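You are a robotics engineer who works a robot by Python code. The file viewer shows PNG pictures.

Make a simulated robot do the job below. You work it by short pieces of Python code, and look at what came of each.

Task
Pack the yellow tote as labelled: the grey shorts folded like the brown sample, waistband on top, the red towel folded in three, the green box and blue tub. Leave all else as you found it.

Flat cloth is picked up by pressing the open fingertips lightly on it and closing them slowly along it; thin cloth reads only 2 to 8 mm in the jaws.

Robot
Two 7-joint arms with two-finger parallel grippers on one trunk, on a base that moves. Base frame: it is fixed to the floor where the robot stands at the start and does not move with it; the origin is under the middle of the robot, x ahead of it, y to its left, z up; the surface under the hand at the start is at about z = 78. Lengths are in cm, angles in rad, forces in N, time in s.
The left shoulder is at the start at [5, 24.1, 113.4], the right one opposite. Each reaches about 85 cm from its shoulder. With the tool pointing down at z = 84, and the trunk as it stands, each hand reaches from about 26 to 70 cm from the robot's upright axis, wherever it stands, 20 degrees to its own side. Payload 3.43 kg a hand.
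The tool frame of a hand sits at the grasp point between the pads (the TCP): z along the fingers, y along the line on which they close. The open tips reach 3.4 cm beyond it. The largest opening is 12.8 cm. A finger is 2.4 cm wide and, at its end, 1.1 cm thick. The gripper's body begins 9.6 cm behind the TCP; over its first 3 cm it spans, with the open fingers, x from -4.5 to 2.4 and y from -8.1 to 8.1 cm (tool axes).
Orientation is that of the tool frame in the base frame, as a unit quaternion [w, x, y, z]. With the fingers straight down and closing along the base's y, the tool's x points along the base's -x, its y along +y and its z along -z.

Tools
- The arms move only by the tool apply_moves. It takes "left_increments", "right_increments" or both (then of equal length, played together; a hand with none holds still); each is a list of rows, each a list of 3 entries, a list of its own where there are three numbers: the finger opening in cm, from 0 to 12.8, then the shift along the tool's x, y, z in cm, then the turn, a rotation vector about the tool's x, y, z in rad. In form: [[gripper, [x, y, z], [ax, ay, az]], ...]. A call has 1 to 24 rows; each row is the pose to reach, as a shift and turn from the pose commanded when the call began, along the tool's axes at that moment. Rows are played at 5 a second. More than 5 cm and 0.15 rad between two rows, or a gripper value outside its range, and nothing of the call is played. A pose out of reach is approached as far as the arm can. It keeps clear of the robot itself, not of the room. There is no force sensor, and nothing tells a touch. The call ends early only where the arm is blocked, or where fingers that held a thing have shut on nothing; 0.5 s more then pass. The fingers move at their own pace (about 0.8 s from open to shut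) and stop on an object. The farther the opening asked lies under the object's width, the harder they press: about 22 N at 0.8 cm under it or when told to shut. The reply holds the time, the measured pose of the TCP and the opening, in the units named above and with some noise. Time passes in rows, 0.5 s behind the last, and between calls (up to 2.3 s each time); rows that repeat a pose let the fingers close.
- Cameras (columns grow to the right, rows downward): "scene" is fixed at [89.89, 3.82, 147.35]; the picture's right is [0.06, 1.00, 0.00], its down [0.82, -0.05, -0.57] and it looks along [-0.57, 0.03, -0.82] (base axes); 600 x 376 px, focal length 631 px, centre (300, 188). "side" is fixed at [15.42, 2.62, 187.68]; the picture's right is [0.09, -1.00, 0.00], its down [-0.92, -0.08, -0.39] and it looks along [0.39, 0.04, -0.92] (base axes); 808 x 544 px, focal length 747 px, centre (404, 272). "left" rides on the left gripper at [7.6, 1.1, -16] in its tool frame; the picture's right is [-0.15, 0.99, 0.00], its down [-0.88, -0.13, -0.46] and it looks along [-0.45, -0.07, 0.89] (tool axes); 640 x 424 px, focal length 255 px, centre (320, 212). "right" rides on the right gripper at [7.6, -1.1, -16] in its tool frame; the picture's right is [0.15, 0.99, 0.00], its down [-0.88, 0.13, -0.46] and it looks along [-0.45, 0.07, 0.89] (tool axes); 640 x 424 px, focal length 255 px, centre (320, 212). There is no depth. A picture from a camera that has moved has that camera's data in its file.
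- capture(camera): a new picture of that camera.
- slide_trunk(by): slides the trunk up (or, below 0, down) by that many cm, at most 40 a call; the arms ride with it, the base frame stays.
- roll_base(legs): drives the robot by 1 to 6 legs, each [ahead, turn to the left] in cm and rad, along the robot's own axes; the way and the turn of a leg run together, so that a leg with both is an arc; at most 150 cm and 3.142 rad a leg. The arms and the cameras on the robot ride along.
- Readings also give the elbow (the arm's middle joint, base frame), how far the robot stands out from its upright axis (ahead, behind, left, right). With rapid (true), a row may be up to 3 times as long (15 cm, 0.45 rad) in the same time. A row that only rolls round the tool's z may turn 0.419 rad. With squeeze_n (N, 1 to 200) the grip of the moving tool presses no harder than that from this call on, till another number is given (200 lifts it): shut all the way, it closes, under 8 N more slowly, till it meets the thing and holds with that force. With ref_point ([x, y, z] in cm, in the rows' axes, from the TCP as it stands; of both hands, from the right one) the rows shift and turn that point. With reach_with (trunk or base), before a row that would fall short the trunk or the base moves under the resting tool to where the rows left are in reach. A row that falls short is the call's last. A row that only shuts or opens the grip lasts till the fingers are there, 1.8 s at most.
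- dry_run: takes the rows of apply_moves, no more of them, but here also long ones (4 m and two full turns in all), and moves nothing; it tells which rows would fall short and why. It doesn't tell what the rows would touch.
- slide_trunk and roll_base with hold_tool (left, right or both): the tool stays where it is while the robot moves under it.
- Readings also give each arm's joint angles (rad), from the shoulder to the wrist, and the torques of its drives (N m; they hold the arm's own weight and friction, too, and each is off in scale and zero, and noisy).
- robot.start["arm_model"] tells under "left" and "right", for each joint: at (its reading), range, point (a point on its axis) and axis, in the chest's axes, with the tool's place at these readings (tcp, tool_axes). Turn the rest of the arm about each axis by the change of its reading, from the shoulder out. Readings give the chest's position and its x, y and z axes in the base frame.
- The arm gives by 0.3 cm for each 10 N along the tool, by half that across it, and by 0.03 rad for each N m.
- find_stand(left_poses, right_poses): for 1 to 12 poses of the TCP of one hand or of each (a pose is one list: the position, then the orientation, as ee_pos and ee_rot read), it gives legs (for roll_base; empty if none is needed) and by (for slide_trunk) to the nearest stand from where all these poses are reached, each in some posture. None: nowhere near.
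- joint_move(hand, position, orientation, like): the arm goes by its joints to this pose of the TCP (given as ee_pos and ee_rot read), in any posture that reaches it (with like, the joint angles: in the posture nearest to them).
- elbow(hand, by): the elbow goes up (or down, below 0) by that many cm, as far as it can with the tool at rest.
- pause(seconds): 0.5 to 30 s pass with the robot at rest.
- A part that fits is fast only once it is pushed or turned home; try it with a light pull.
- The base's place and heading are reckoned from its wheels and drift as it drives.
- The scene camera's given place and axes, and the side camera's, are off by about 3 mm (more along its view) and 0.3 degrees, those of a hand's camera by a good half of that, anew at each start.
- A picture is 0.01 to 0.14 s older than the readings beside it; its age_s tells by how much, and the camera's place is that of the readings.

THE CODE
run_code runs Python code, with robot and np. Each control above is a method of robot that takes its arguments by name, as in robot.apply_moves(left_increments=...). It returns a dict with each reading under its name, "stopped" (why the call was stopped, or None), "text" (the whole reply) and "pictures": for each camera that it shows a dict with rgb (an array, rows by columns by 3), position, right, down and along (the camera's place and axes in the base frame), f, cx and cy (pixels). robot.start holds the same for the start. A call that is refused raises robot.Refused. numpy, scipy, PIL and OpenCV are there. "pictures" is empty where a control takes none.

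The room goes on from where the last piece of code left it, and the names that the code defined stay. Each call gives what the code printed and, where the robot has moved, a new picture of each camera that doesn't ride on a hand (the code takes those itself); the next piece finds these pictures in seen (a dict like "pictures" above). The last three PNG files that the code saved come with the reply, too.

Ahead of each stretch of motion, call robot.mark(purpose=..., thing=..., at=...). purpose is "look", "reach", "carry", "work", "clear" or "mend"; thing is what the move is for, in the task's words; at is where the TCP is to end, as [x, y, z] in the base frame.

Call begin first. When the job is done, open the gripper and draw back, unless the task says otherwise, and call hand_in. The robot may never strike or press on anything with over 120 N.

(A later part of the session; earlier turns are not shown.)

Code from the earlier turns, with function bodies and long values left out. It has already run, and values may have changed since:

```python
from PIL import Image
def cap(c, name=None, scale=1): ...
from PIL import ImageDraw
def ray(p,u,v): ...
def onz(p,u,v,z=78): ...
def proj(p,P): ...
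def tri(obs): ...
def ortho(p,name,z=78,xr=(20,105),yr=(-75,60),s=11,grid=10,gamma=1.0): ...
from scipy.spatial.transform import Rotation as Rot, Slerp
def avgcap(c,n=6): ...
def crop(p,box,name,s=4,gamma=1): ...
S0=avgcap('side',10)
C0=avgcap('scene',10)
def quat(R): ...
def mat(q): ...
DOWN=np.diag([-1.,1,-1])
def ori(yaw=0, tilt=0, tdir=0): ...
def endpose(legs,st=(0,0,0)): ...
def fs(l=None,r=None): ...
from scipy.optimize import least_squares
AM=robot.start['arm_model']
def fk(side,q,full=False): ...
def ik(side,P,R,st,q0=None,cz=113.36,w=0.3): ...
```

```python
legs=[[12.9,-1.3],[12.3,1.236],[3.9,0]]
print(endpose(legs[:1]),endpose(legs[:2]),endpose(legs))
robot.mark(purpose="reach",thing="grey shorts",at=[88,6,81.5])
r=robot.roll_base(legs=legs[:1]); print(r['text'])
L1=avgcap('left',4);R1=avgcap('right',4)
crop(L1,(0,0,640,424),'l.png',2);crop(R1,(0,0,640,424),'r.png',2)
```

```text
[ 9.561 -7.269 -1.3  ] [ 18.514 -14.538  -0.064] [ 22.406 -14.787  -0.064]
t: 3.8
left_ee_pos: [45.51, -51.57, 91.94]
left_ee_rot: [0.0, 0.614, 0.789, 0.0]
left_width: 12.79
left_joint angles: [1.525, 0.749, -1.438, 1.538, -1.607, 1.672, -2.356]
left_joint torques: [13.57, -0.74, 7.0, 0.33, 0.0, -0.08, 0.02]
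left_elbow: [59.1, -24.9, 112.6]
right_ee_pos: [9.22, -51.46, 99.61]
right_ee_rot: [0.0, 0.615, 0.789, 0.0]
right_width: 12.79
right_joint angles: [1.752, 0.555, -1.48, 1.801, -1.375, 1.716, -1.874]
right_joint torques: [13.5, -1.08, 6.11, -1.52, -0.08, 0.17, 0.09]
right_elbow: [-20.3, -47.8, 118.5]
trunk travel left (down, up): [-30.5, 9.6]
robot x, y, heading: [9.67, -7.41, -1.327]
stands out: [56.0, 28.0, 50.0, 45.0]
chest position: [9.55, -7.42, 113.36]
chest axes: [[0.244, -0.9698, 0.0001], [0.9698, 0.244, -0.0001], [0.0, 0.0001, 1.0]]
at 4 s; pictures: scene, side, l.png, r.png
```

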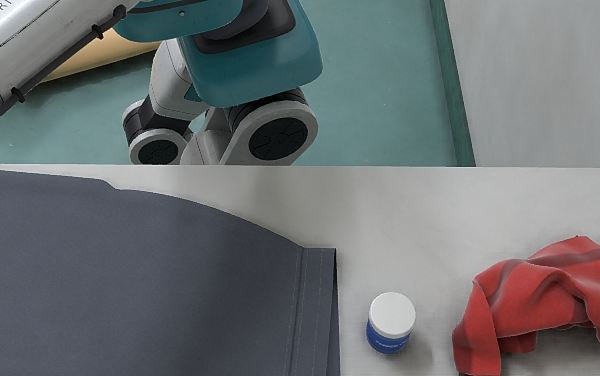

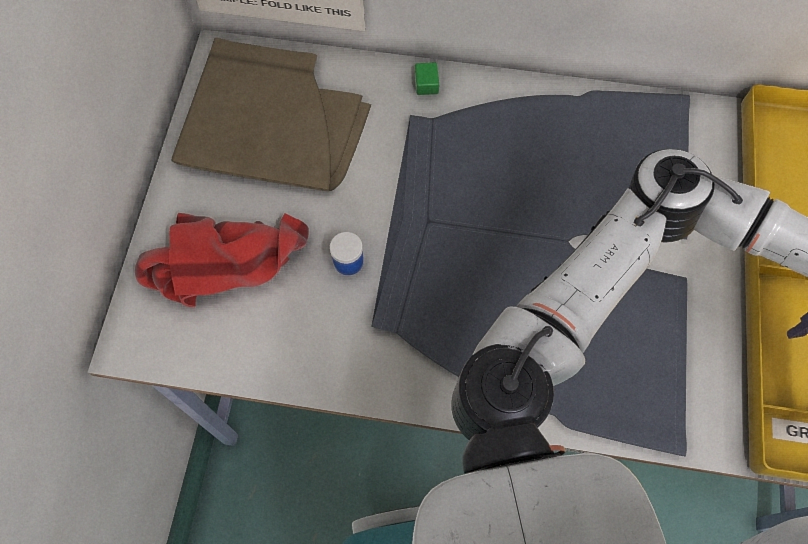

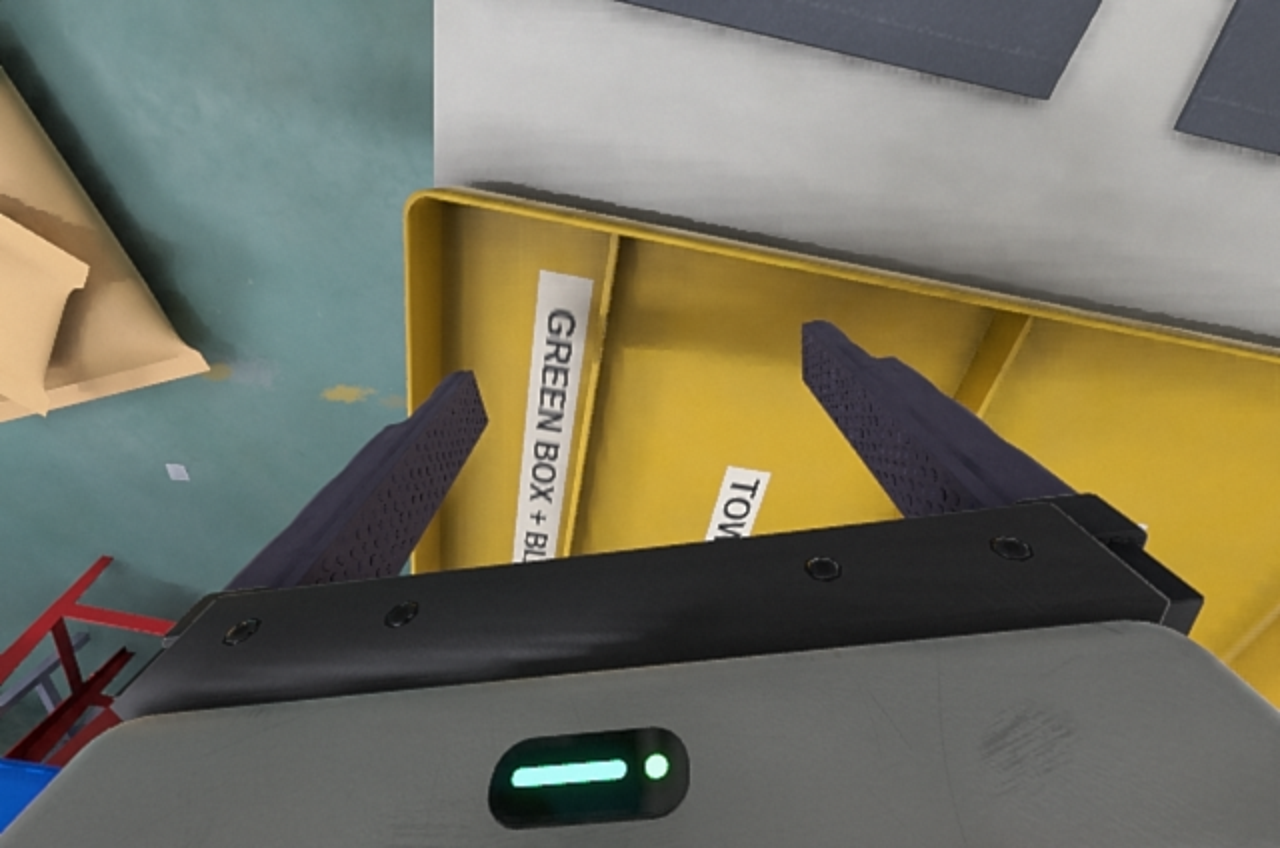

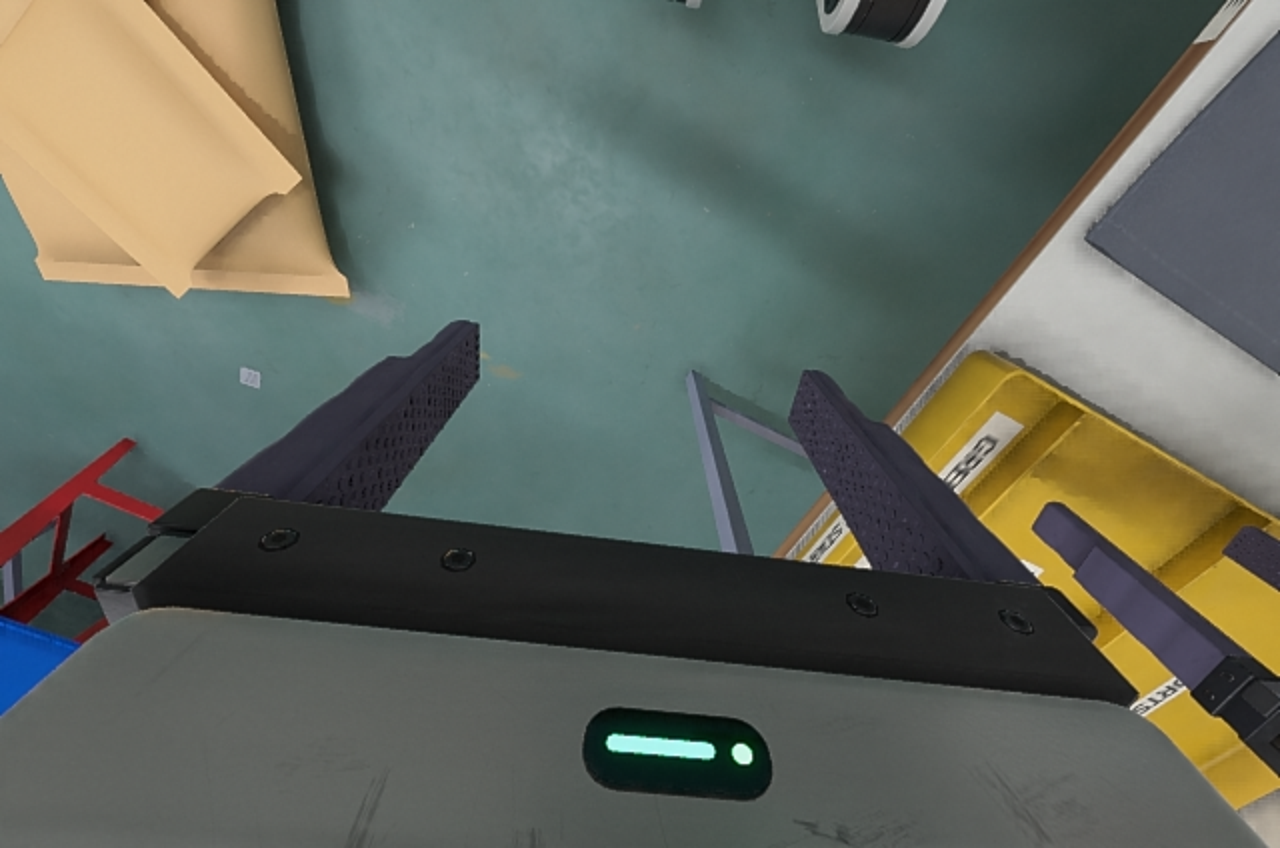

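```python
S1=avgcap('side',10); C1=avgcap('scene',6)
crop(S1,(120,190,380,320),'a.png',6,0.7)
ortho(L1,'o1.png',z=78.3,xr=(25,110),yr=(-105,-25),s=11); ortho(R1,'o2.png',z=78.3,xr=(-60,110),yr=(-180,-20),s=6)
```

```text
at 4 s; pictures: a.png, o1.png, o2.png
```

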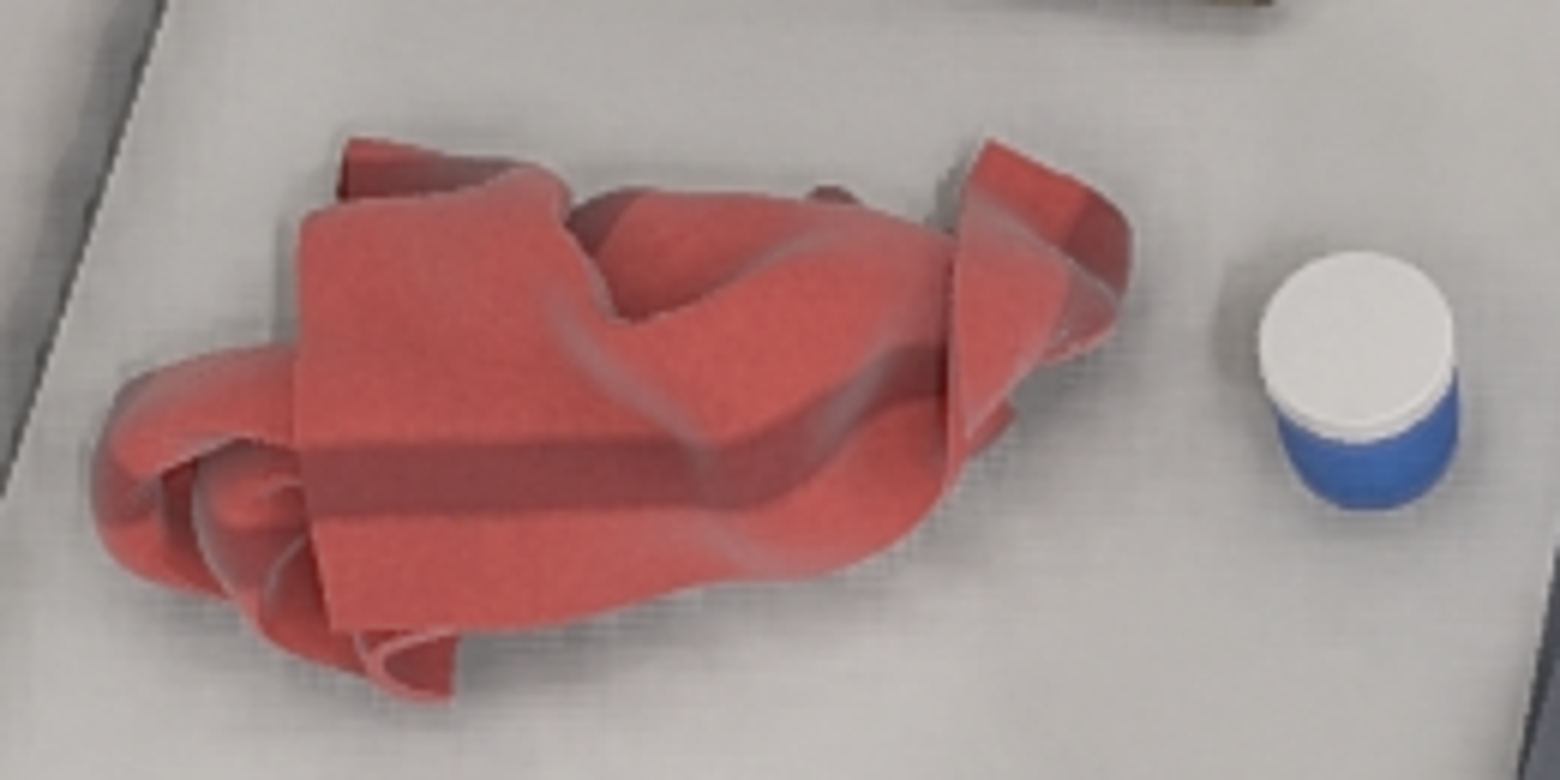

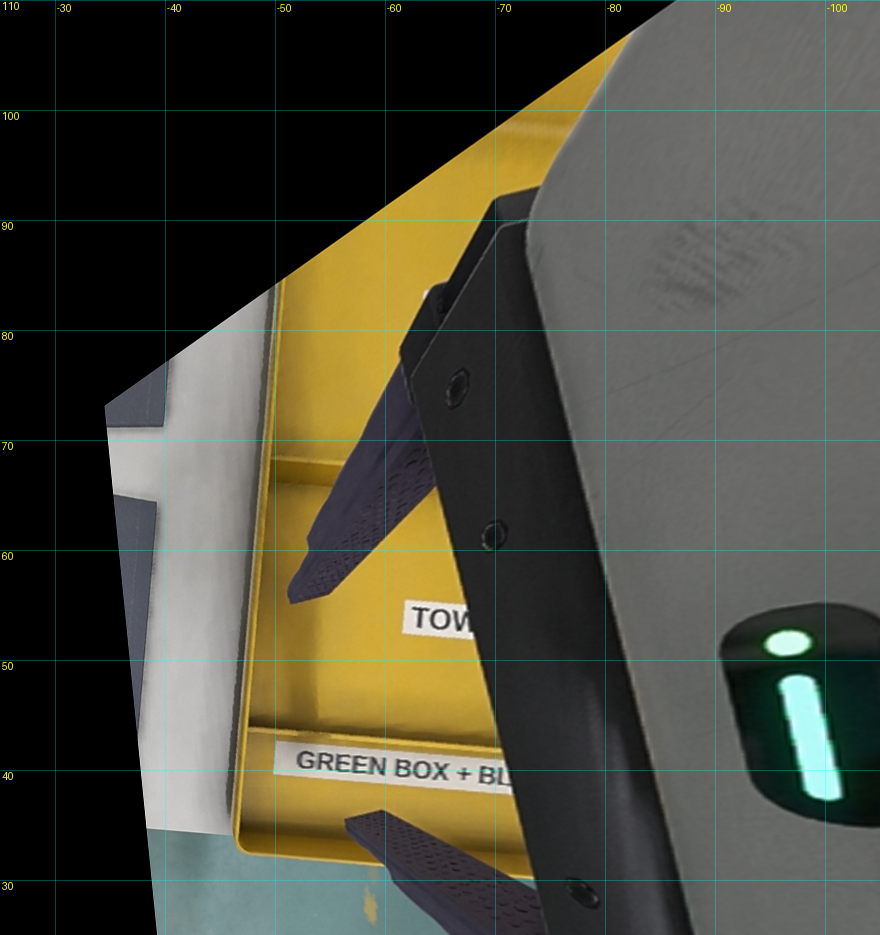

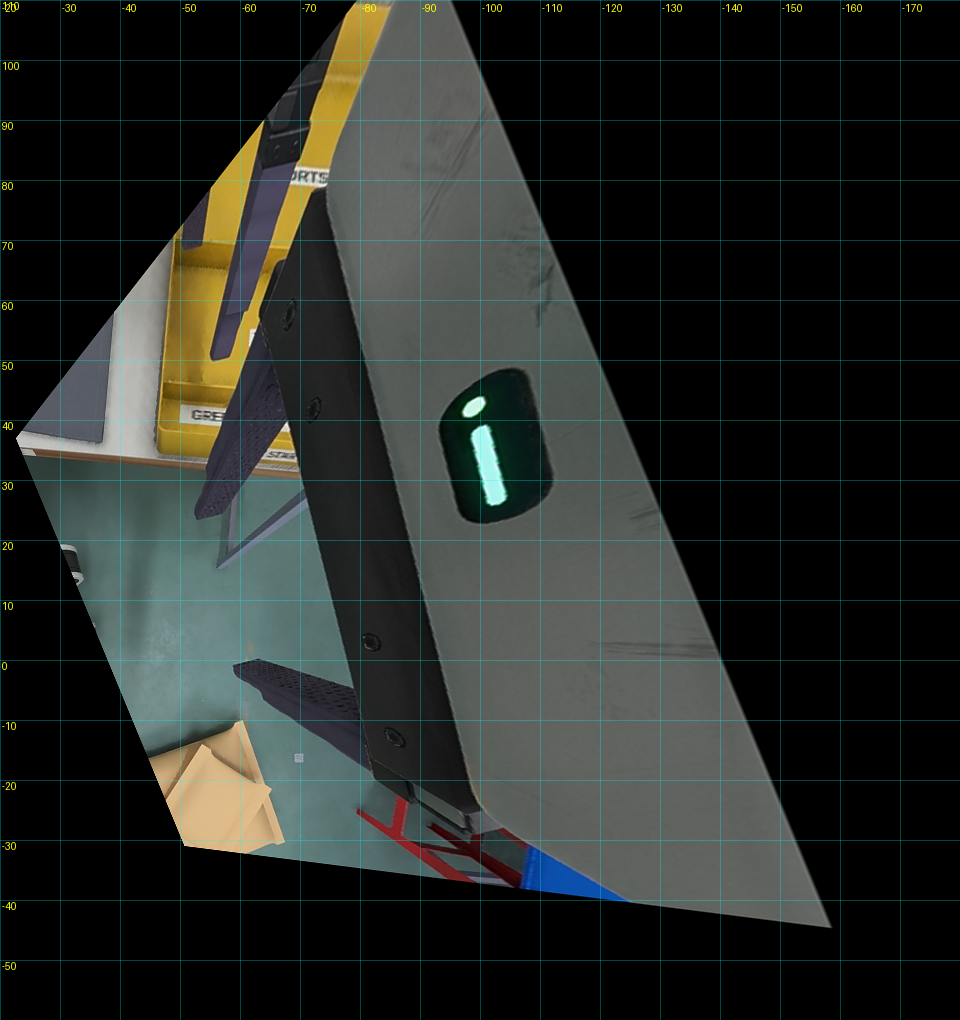

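```python
r=robot.roll_base(legs=[[12.3,1.236],[3.5,0]]); print(r['text'])
L2=avgcap('left',4);R2=avgcap('right',4)
ortho(L2,'o1.png',z=78.2,xr=(25,110),yr=(-60,60),s=11); ortho(R2,'o2.png',z=78.2,xr=(25,110),yr=(-100,20),s=11)
```

```text
t: 7.9
left_ee_pos: [75.31, 3.87, 91.92]
left_ee_rot: [0.0, 0.045, 0.999, 0.0]
left_width: 12.79
left_joint angles: [1.525, 0.749, -1.436, 1.538, -1.607, 1.674, -2.356]
left_joint torques: [14.1, -0.22, 6.7, -0.11, 0.06, -0.08, -0.04]
left_elbow: [54.6, 25.5, 112.6]
right_ee_pos: [63.19, -30.32, 99.59]
right_ee_rot: [-0.001, 0.046, 0.999, 0.0]
right_width: 12.79
right_joint angles: [1.752, 0.555, -1.48, 1.799, -1.375, 1.716, -1.874]
right_joint torques: [13.34, -0.05, 6.07, -1.56, -0.04, 0.01, -0.05]
right_elbow: [49.9, -56.9, 118.5]
trunk travel left (down, up): [-30.5, 9.6]
robot x, y, heading: [21.32, -15.25, -0.094]
stands out: [56.0, 28.0, 50.0, 45.0]
chest position: [21.75, -15.39, 113.36]
chest axes: [[0.9958, -0.0919, -0.0005], [0.0919, 0.9958, 0.0], [0.0005, 0.0, 1.0]]
at 8 s; pictures: scene, side, o1.png, o2.png
```

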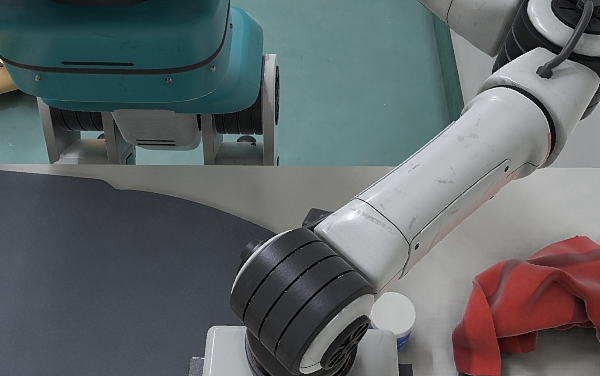

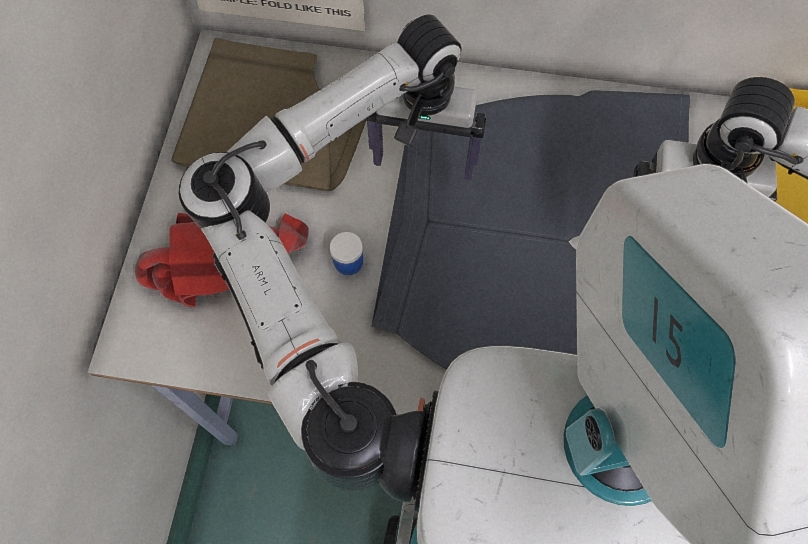

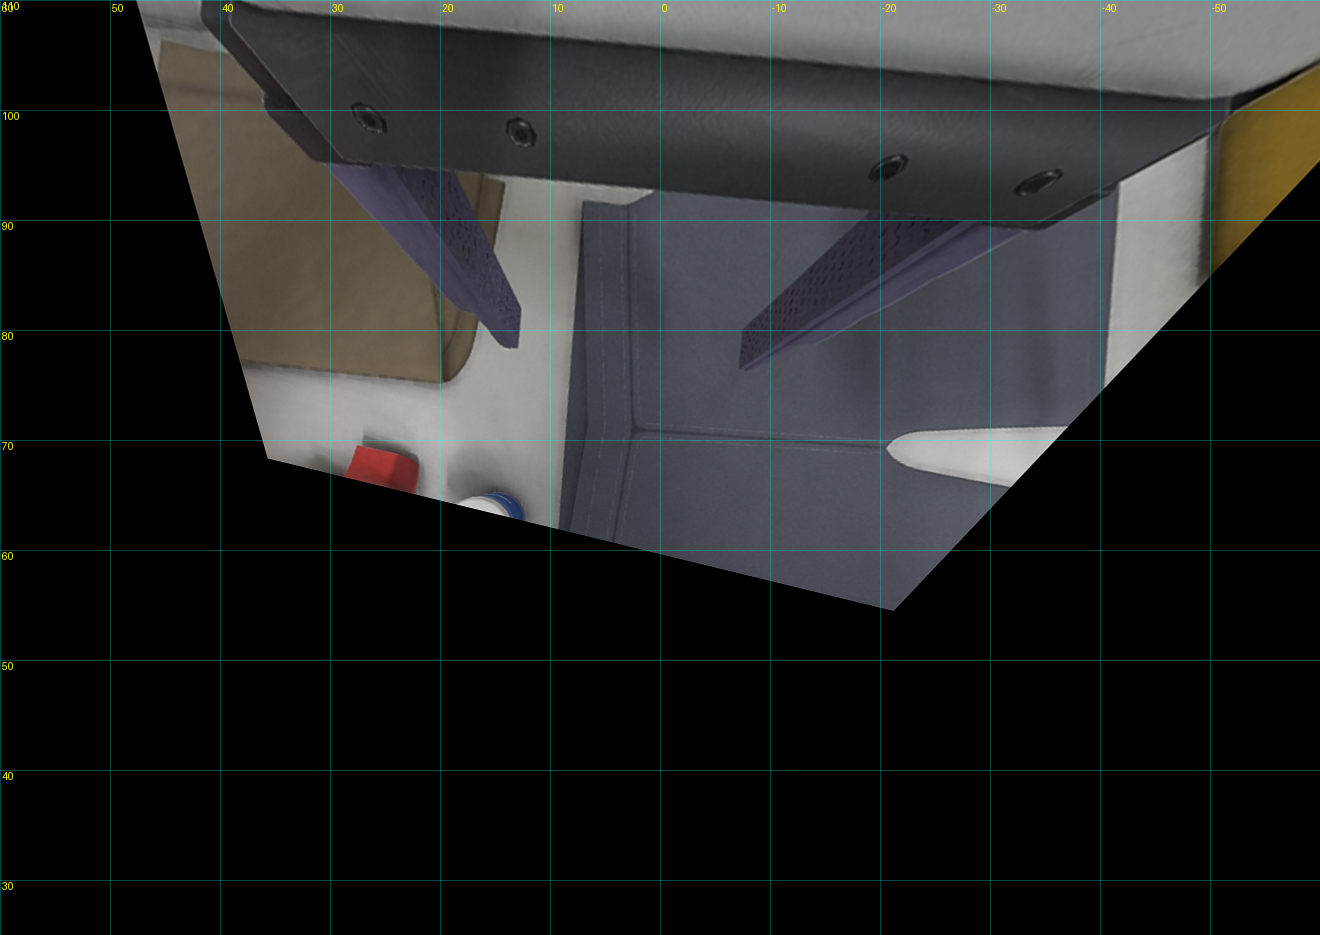

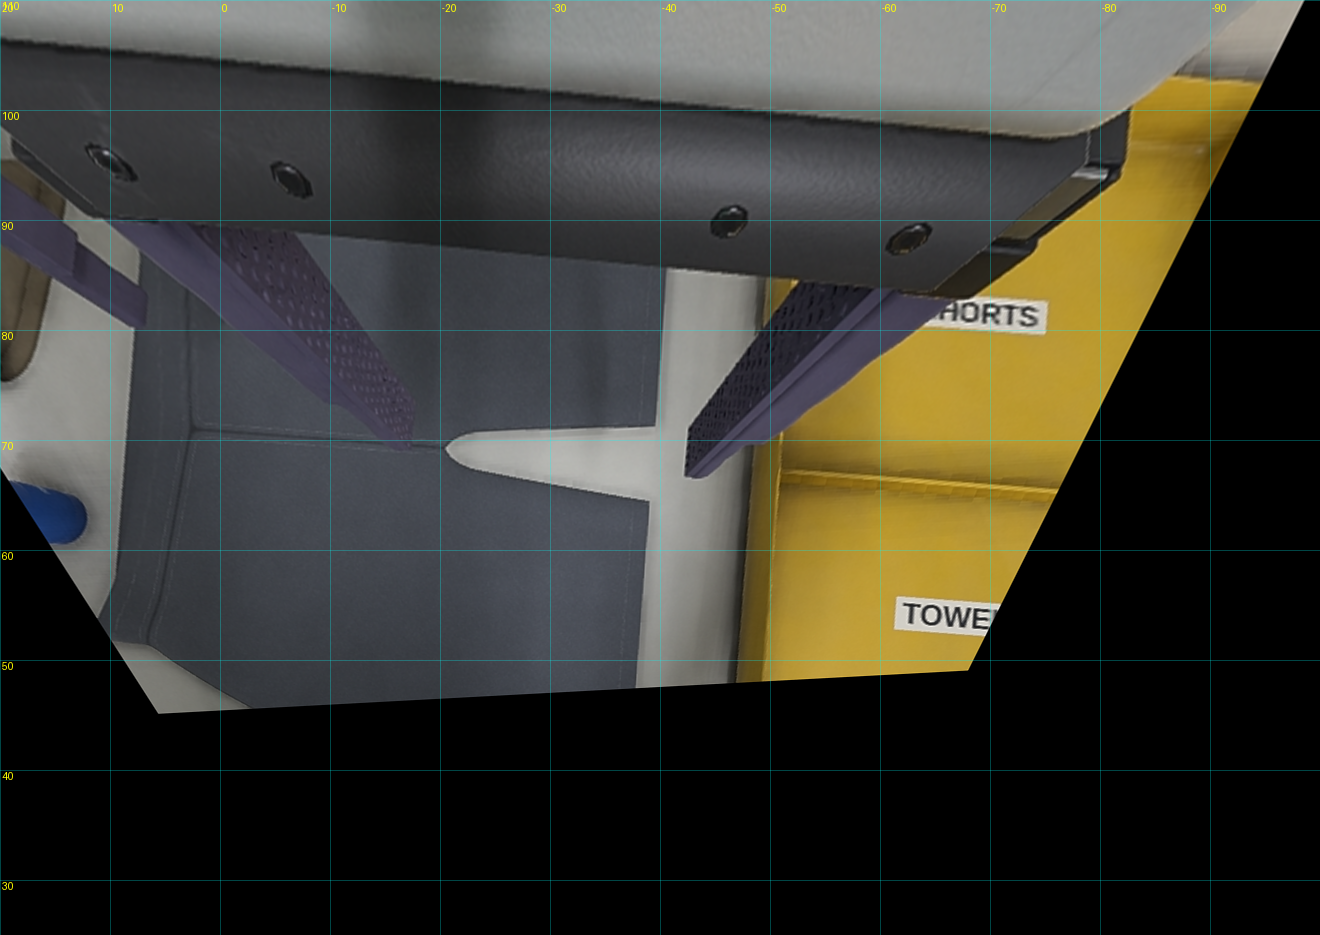

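```python
def fit2d(W,O):
    W=np.array(W,float);O=np.array(O,float);a=W-W.mean(0);b=O-O.mean(0)
    th=np.arctan2((a[:,0]*b[:,1]-a[:,1]*b[:,0]).sum(),(a*b).sum()); R=Rot.from_euler('z',th).as_matrix()
    t=np.r_[O.mean(0),0]-R@np.r_[W.mean(0),0]
    print('th',th,'t',t,'res',np.round((np.c_[W,np.zeros(len(W))]@R.T+t)[:,:2]-O,2).tolist()); return R,t
TW=fit2d([(69.6,-19.2),(71.0,3.7),(91.5,8.6),(71.6,-38.4),(64.8,-37.9)],[(69.2,-20.5),(71.0,2.4),(91.7,7.0),(71.3,-39.6),(64.5,-39.0)])
def toodo(p,T=None):
    R,t=TW if T is None else T; q=dict(p); q['position']=R@np.array(p['position'])+t
    for k in('right','down','along'): q[k]=R@np.array(p[k])
    return q
def w2o(P): return TW[0]@np.array(P,float)+TW[1]
print([np.round(w2o(P),1) for P in [(100.2,-40.3,78),(36.7,-36.3,78),(52.0,10.8,78),(91.5,8.6,78)]])
cmd={}; last={}
def sync(r,sides=('left','right')):
    last.update(r)
    for s in sides: cmd[s]=(np.array(r[s+'_ee_pos'],float),mat(r[s+'_ee_rot']),cmd[s][2] if s in cmd else 12.8)
sync(r)
def tip(x,y,z,R,w):
    # pose whose lowest fingertip edge is at (x,y,z)
    s=-np.sign(R[2,0])*min(1,abs(R[2,0])/0.1)
    return (np.array([x,y,z],float)-3.4*R[:,2]-0.85*s*R[:,0],R,w)
def lerp(a,b,u):
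    d=Rot.from_matrix(a[1].T@b[1]).as_rotvec()
    return (a[0]+(b[0]-a[0])*u,a[1]@Rot.from_rotvec(d*u).as_matrix(),a[2]+(b[2]-a[2])*u)
def seg(a,b,n,ease=True):
    us=np.arange(1,n+1)/n
    if ease: us=0.5*us+0.5*(us*us*(3-2*us))
    return [lerp(a,b,u) for u in us]
from scipy.interpolate import PchipInterpolator
def spline(ps,ns):
    # flowing path through poses ps; ns rows per stretch
    T=np.r_[0,np.cumsum(ns)]; t=np.arange(1,T[-1]+1).astype(float)
    P=PchipInterpolator(T,np.array([p[0] for p in ps]))(t); W=np.interp(t,T,[p[2] for p in ps])
    Rs=Slerp(T,Rot.from_matrix(np.array([p[1] for p in ps])))(t).as_matrix()
    return [(P[i],Rs[i],float(W[i])) for i in range(len(t))]
def rows(s,path):
    P0,R0,_=cmd[s]
    return [[float(np.clip(w,0,12.8)),(R0.T@(P-P0)).tolist(),Rot.from_matrix(R0.T@R).as_rotvec().tolist()] for P,R,w in path]
def steps(s,path):
    q=[cmd[s]]+path
    return round(max(np.linalg.norm(a[0]-b[0]) for a,b in zip(q,q[1:])),2),round(max(Rot.from_matrix(a[1].T@b[1]).magnitude() for a,b in zip(q,q[1:])),3)
def dry(left=None,right=None):
    k={}
    for s,p in(('left',left),('right',right)):
        if p:
            print(s,'steps',steps(s,p),len(p))
            if len(p)>24: p=[p[i] for i in np.linspace(0,len(p)-1,24).round().astype(int)]
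            k[s+'_increments']=rows(s,p)
    print(robot.dry_run(**k)['text'])
def go(left=None,right=None,**kw):
    n=len(left or right)
    for i in range(0,n,24):
        k={s+'_increments':rows(s,p[i:i+24]) for s,p in(('left',left),('right',right)) if p}
        r=robot.apply_moves(**k,**kw); last.update(r)
        for s,p in(('left',left),('right',right)):
            if p: cmd[s]=p[i:i+24][-1]
        bad=r['stopped'] or any(np.linalg.norm(np.array(r[s+'_ee_pos'])-cmd[s][0])>1.0 for s,p in(('left',left),('right',right)) if p)
        if bad: print('!!',r['text']); return r
    rep(r); return r
def rep(r):
    print('t',r['t'],'chest',r['chest position'])
    for s in('left','right'):
        print(s,r[s+'_ee_pos'],'err',np.round(np.array(r[s+'_ee_pos'])-cmd[s][0],2),'rot',np.round(Rot.from_matrix(mat(r[s+'_ee_rot'])@cmd[s][1].T).as_rotvec(),3),'w',r[s+'_width'],'elb',r[s+'_elbow'],'tq',r[s+'_joint torques'])
H=-0.075
RL=ori(H,0.3,H); RR=ori(H,0.7,H)
preL=tip(89.6,3.6,80.2,RL,5.0); preR=tip(97.2,-38.0,80.2,RR,5.0)
pL=seg(cmd['left'],preL,10); pR=seg(cmd['right'],preR,10)
dry(pL+[tip(89.6,1.1,77.8,RL,0)],pR+[tip(97.2,-35.5,77.8,RR,0)])
```

```text
th -0.010952685243358809 t [ 0.02666957 -0.4938013   0.        ] res [[0.21, 0.05], [0.06, 0.03], [-0.08, 0.1], [-0.1, -0.08], [-0.09, -0.1]]
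[array([ 99.8, -41.9,  78. ]), array([ 36.3, -37.2,  78. ]), array([52.1,  9.7, 78. ]), array([91.6,  7.1, 78. ])]
left steps (np.float64(3.47), 0.037) 11
right steps (np.float64(4.6), 0.087) 11
every row is in reach
at 8 s; pictures: scene, side
```

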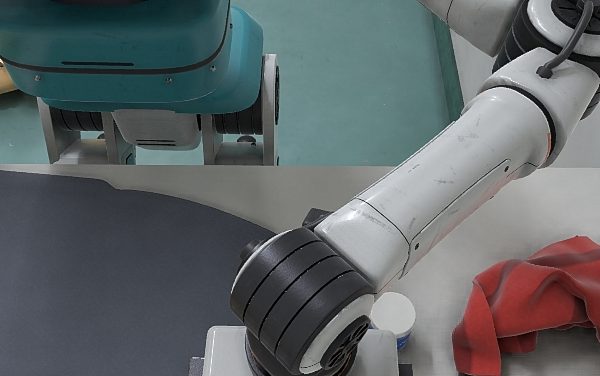

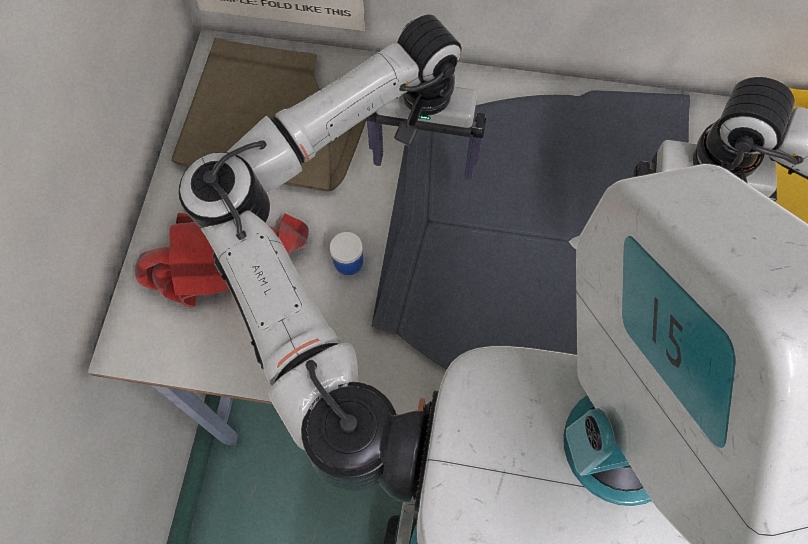

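```python
robot.mark(purpose="reach",thing="grey shorts",at=np.round(preR[0],1).tolist())
r=go(pL,pR)
L3=avgcap('left',3);R3=avgcap('right',3)
def show(p,name,pts=(),s=2,box=None,gamma=0.8):
    box=box or (0,0,p['rgb'].shape[1],p['rgb'].shape[0])
    im=crop(p,box,name,s,gamma); d=ImageDraw.Draw(im)
    for P in pts:
        u,v=proj(p,P); u=(u+0.5-box[0])*s; v=(v+0.5-box[1])*s; d.ellipse([u-3,v-3,u+3,v+3],outline=(255,255,0))
    im.save(name)
def fingerpts(s,z=78.2,w=None):
    P,R,w0=cmd[s]; w=w0 if w is None else w; out=[]
    for sy in(-1,1):
        for dx in(-0.85,0.85):
            Q=P+R@np.array([dx,sy*w/2,3.4]); out.append(Q)
            if z: out.append(np.r_[Q[:2],z])
    return out
show(L3,'l.png',fingerpts('left'),4,(140,60,500,300));show(R3,'r.png',fingerpts('right'),4,(140,60,500,300))
```

```text
t 10.6 chest [21.73, -15.39, 113.36]
left [89.43, 3.59, 83.71] err [ 0.02 -0.02  0.01] rot [ 0.003 -0.001  0.001] w 4.99 elb [57.2, 20.2, 108.7] tq [16.3, 0.08, 5.87, 1.03, -0.2, -0.36, 0.06]
right [95.66, -37.88, 83.4] err [-0.    0.    0.05] rot [-0.001 -0.001  0.002] w 4.99 elb [53.7, -48.9, 107.8] tq [17.3, 0.65, 4.44, -0.11, -0.6, -0.69, -0.03]
at 11 s; pictures: scene, side, l.png, r.png
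```

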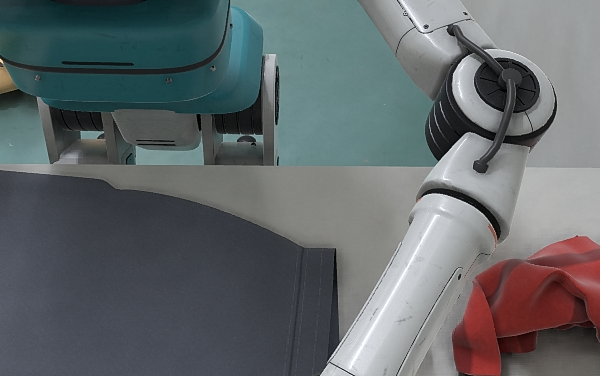

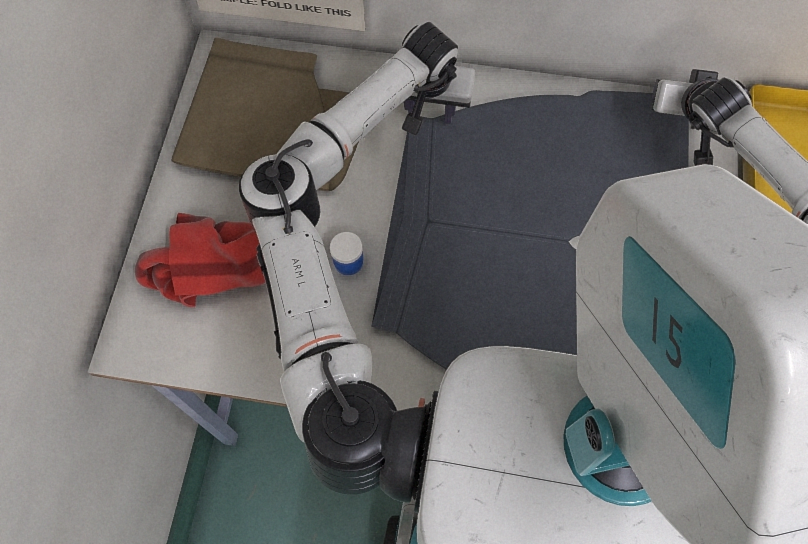

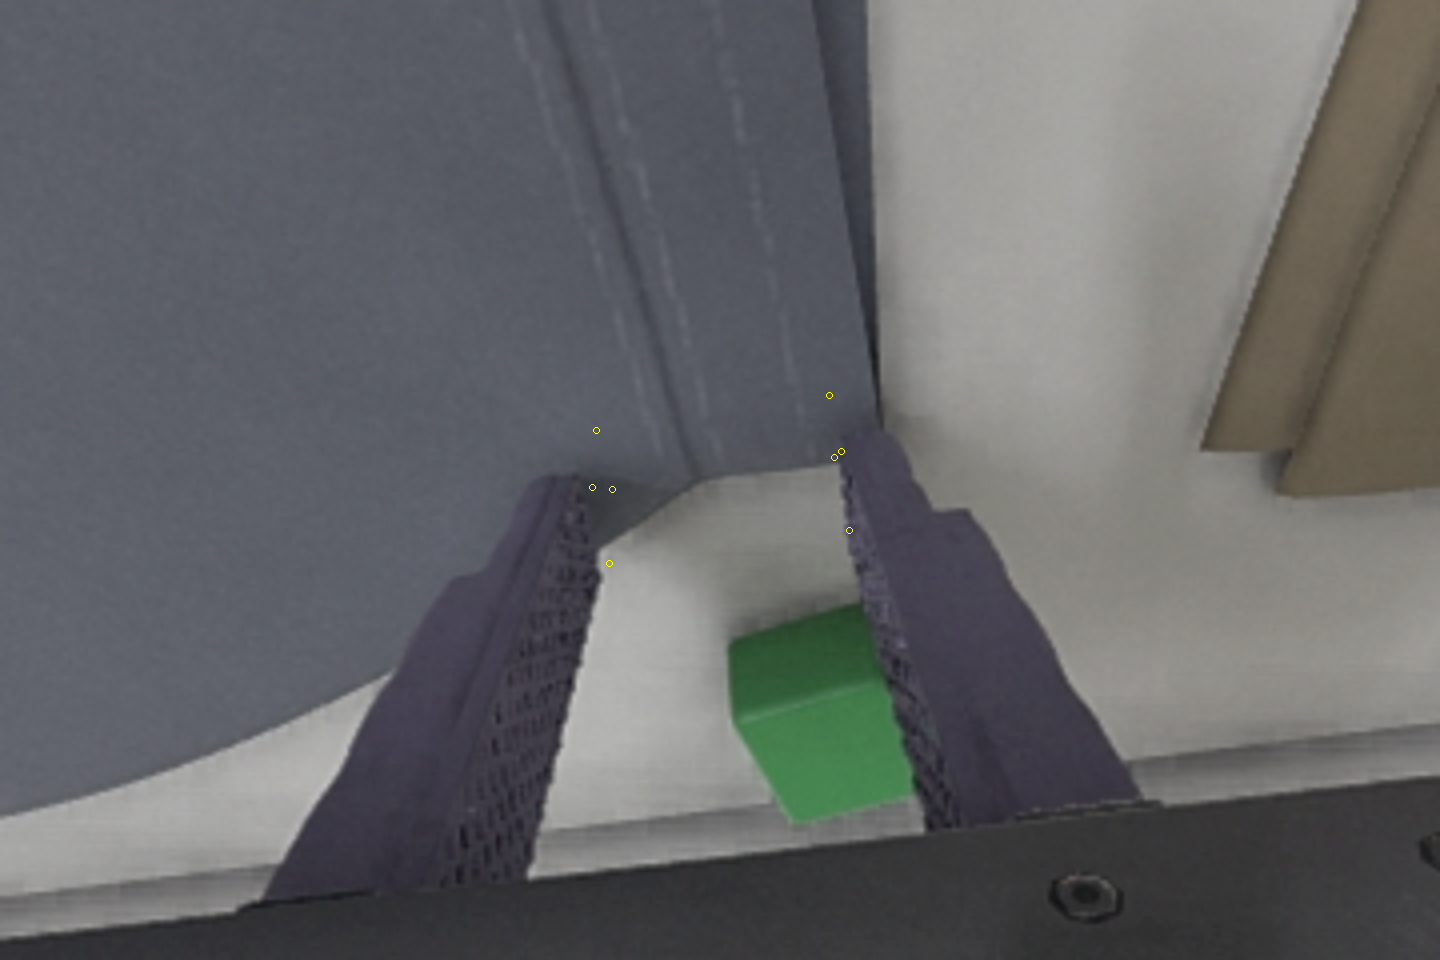

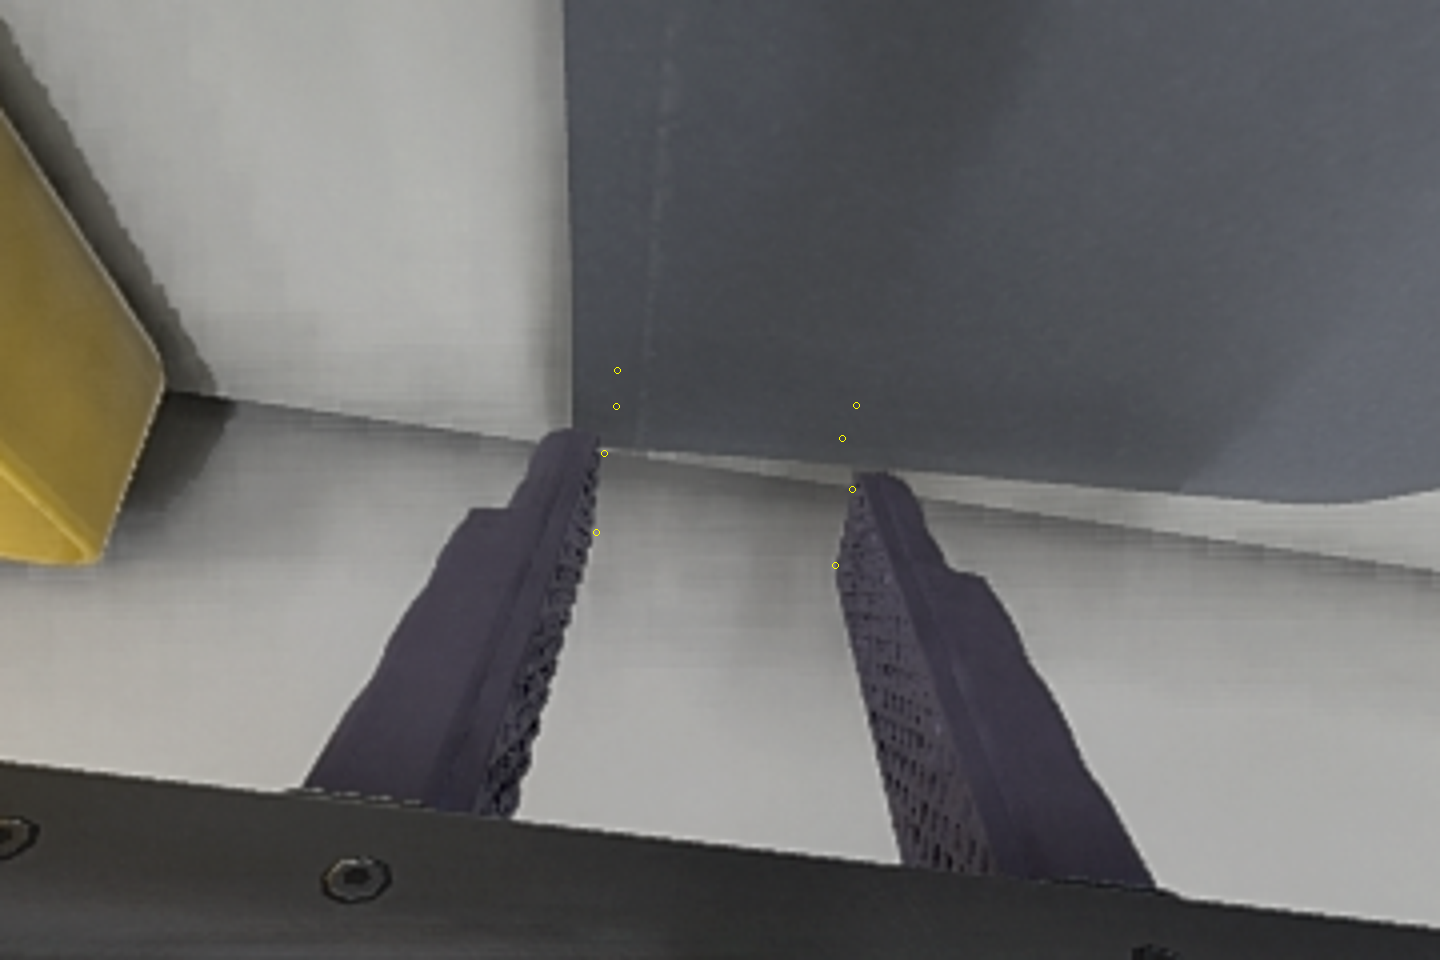

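```python
def tip(x,y,z,R,w):
    s=-np.sign(R[2,0])*min(1,abs(R[2,0])/0.1)
    return (np.array([x,y,z],float)-3.4*R[:,2]-1.15*s*R[:,0],R,w)
S0o=toodo(S0)
for z in (77.8,78,78.3,78.6):
    print(z,np.round(onz(R3,140+700/4-.5,60+457/4-.5,z),2),np.round(onz(R3,140+570/4-.5,60+300/4-.5,z),2),np.round(onz(L3,140+697/4-.5,60+479/4-.5,z),2),np.round(onz(L2,0,0,z),1))
print(onz(S0o,689.3,95.2,78.3),onz(S0o,432.5,118.2,78.3))
a=np.array(ortho(S0o,None,z=78.3,xr=(80,106),yr=(-52,-22),s=25,grid=5,gamma=.7));b=np.array(ortho(R3,None,z=78.3,xr=(80,106),yr=(-52,-22),s=25,grid=5,gamma=.7))
c=np.array(ortho(S0o,None,z=78.3,xr=(80,106),yr=(-10,20),s=25,grid=5,gamma=.7));d=np.array(ortho(L3,None,z=78.3,xr=(80,106),yr=(-10,20),s=25,grid=5,gamma=.7))
Image.fromarray(np.vstack([np.hstack([a,b]),np.hstack([c,d])])).save('a.png')
```

```text
77.8 [100.71 -38.77  77.8 ] [ 95.45 -41.39  77.8 ] [91.5   2.83 77.8 ] [ 54.4 -21.5  77.8]
78 [100.38 -38.76  78.  ] [ 95.21 -41.33  78.  ] [91.36  2.86 78.  ] [ 54.4 -21.4  78. ]
78.3 [ 99.89 -38.73  78.3 ] [ 94.83 -41.25  78.3 ] [91.14  2.91 78.3 ] [ 54.6 -21.1  78.3]
78.6 [ 99.39 -38.71  78.6 ] [ 94.46 -41.17  78.6 ] [90.92  2.95 78.6 ] [ 54.7 -20.8  78.6]
[ 99.46633903 -41.84899525  78.3       ] [91.01054437  3.0511247  78.3       ]
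at 11 s; pictures: a.png
```

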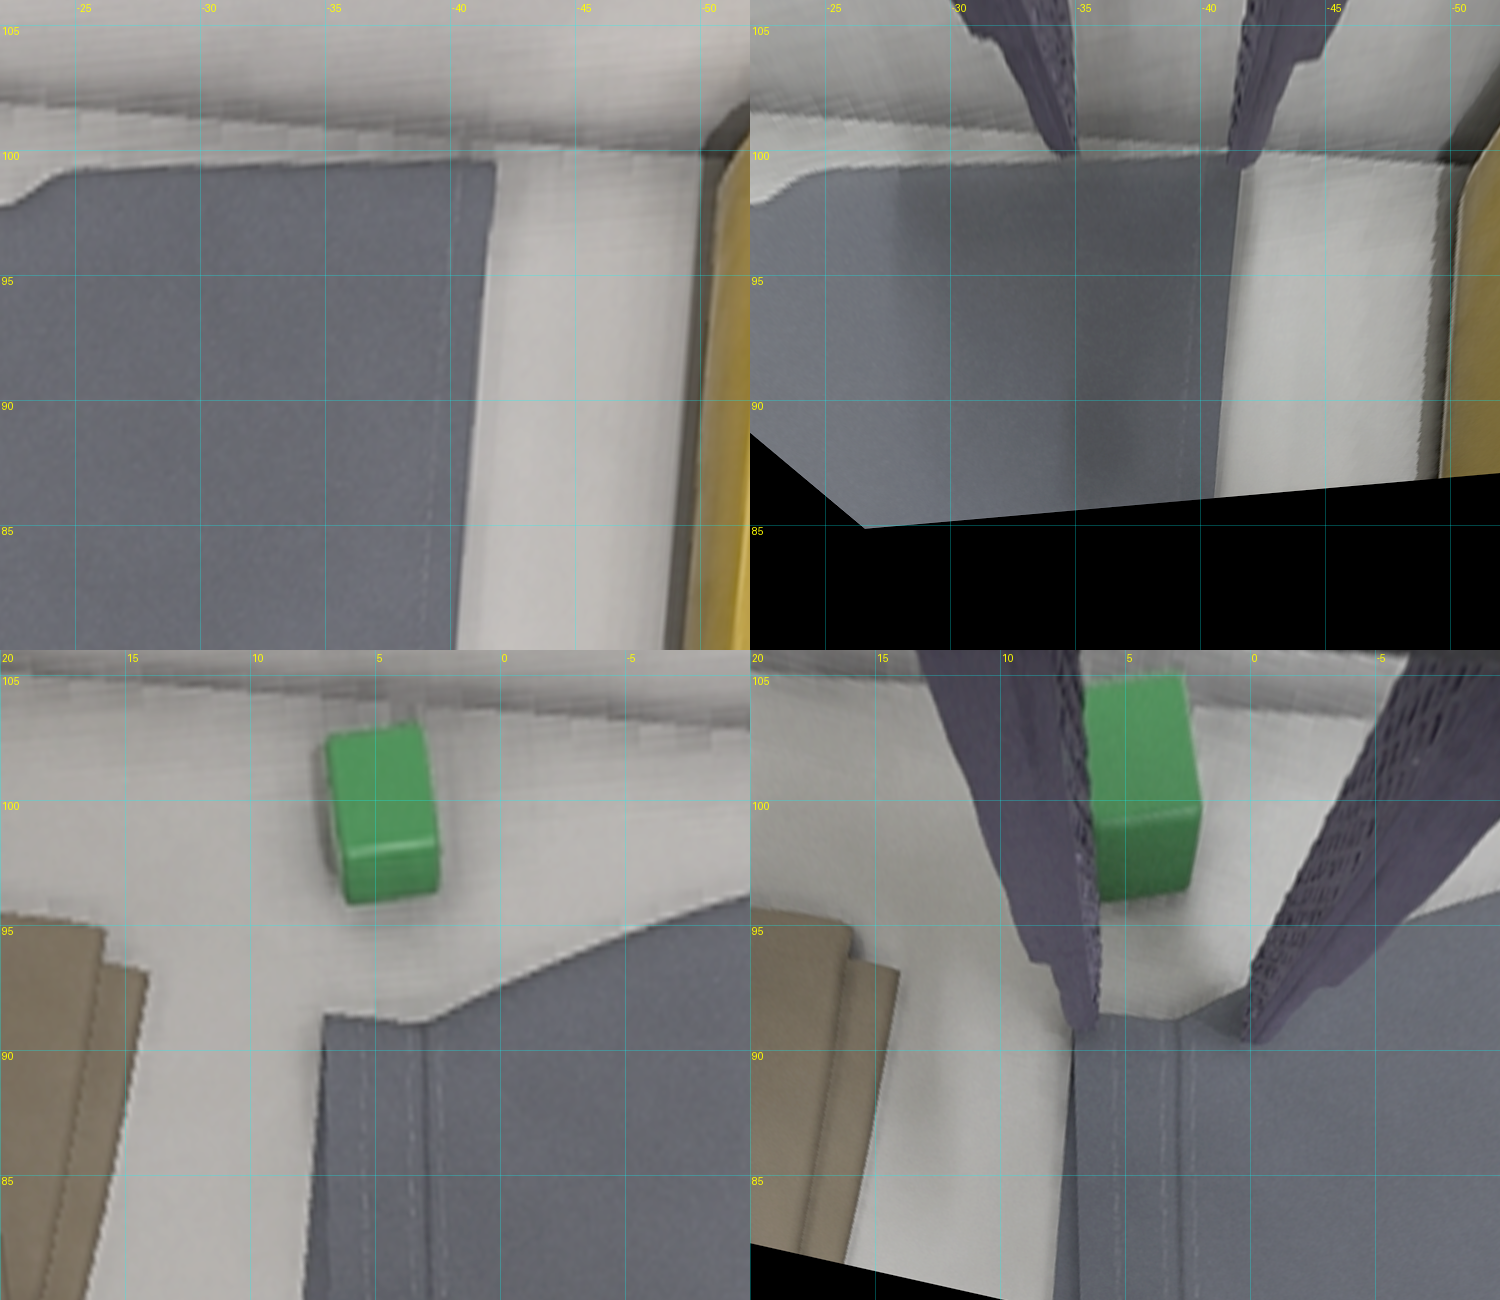

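```python
gL=tip(89.3,3.7,77.95,RL,5.0); gR=tip(97.0,-37.9,77.95,RR,5.0)
r=go(seg(cmd['left'],gL,4),seg(cmd['right'],gR,4))
```

```text
t 11.8 chest [21.65, -15.39, 113.38]
left [89.4, 3.64, 81.87] err [ 0.01 -0.05  0.33] rot [ 0.005 -0.005  0.001] w 4.99 elb [57.1, 20.0, 107.9] tq [13.25, 0.01, 4.0, 0.64, 0.1, 0.07, 0.04]
right [95.68, -37.85, 81.56] err [-0.01 -0.05  0.27] rot [-0.003 -0.007  0.002] w 4.99 elb [53.7, -48.2, 106.8] tq [15.53, 0.52, 3.52, 0.53, -0.13, -0.13, 0.04]
at 12 s; pictures: scene, side
```

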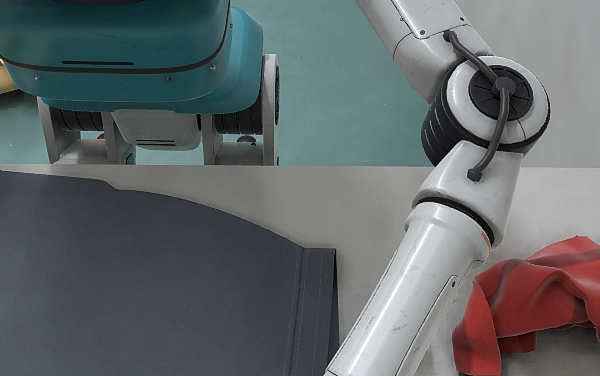

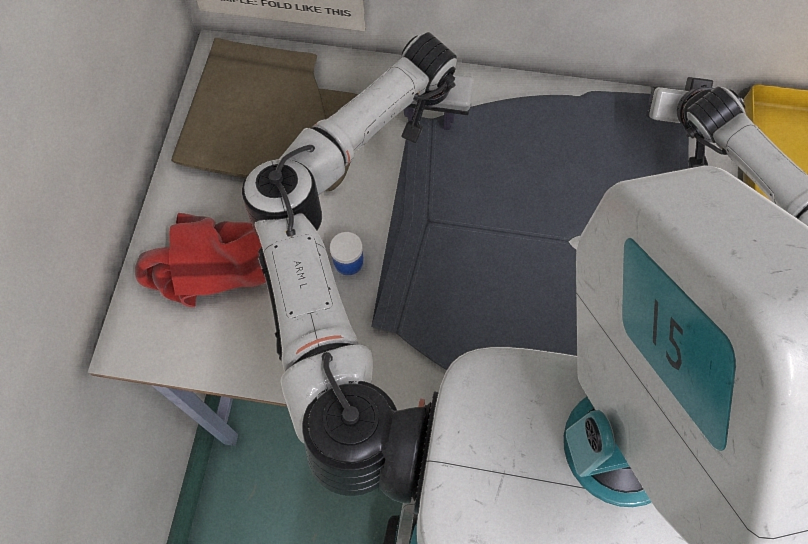

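```python
ey=np.array([-np.sin(H),np.cos(H),0]); ex=np.array([np.cos(H),np.sin(H),0]); ez=np.array([0,0,1.])
def sh(p,d,w=None): return (p[0]+np.array(d,float),p[1],p[2] if w is None else w)
cL=sh(gL,-1.8*ey+0.05*ez,0); cR=sh(gR,1.8*ey,0)
r=go(seg(gL,cL,8,False)+[cL]*2,seg(gR,cR,8,False)+[cR]*2)
def both(box=(140,60,500,300),s=2.2,name='h.png',n=2):
    global Lc,Rc
    Lc=avgcap('left',n);Rc=avgcap('right',n)
    a=np.array(crop(Lc,box,'t.jpg',s,0.75));b=np.array(crop(Rc,box,'t.jpg',s,0.75))
    Image.fromarray(np.hstack([a,b])).save(name)
both()
```

```text
t 13.8 chest [21.63, -15.39, 113.37]
left [89.27, 2.02, 81.87] err [0.01 0.12 0.28] rot [ 0.002 -0.005  0.005] w 1.07 elb [57.5, 19.1, 107.8] tq [13.55, -1.92, 5.28, 1.08, 0.33, -0.58, 0.07]
right [95.78, -36.03, 81.59] err [-0.05 -0.02  0.3 ] rot [-0.002 -0.003 -0.   ] w 0.94 elb [54.0, -46.8, 106.8] tq [15.26, -0.37, 3.41, 0.15, 0.04, -0.47, -0.09]
at 14 s; pictures: scene, side, h.png
```

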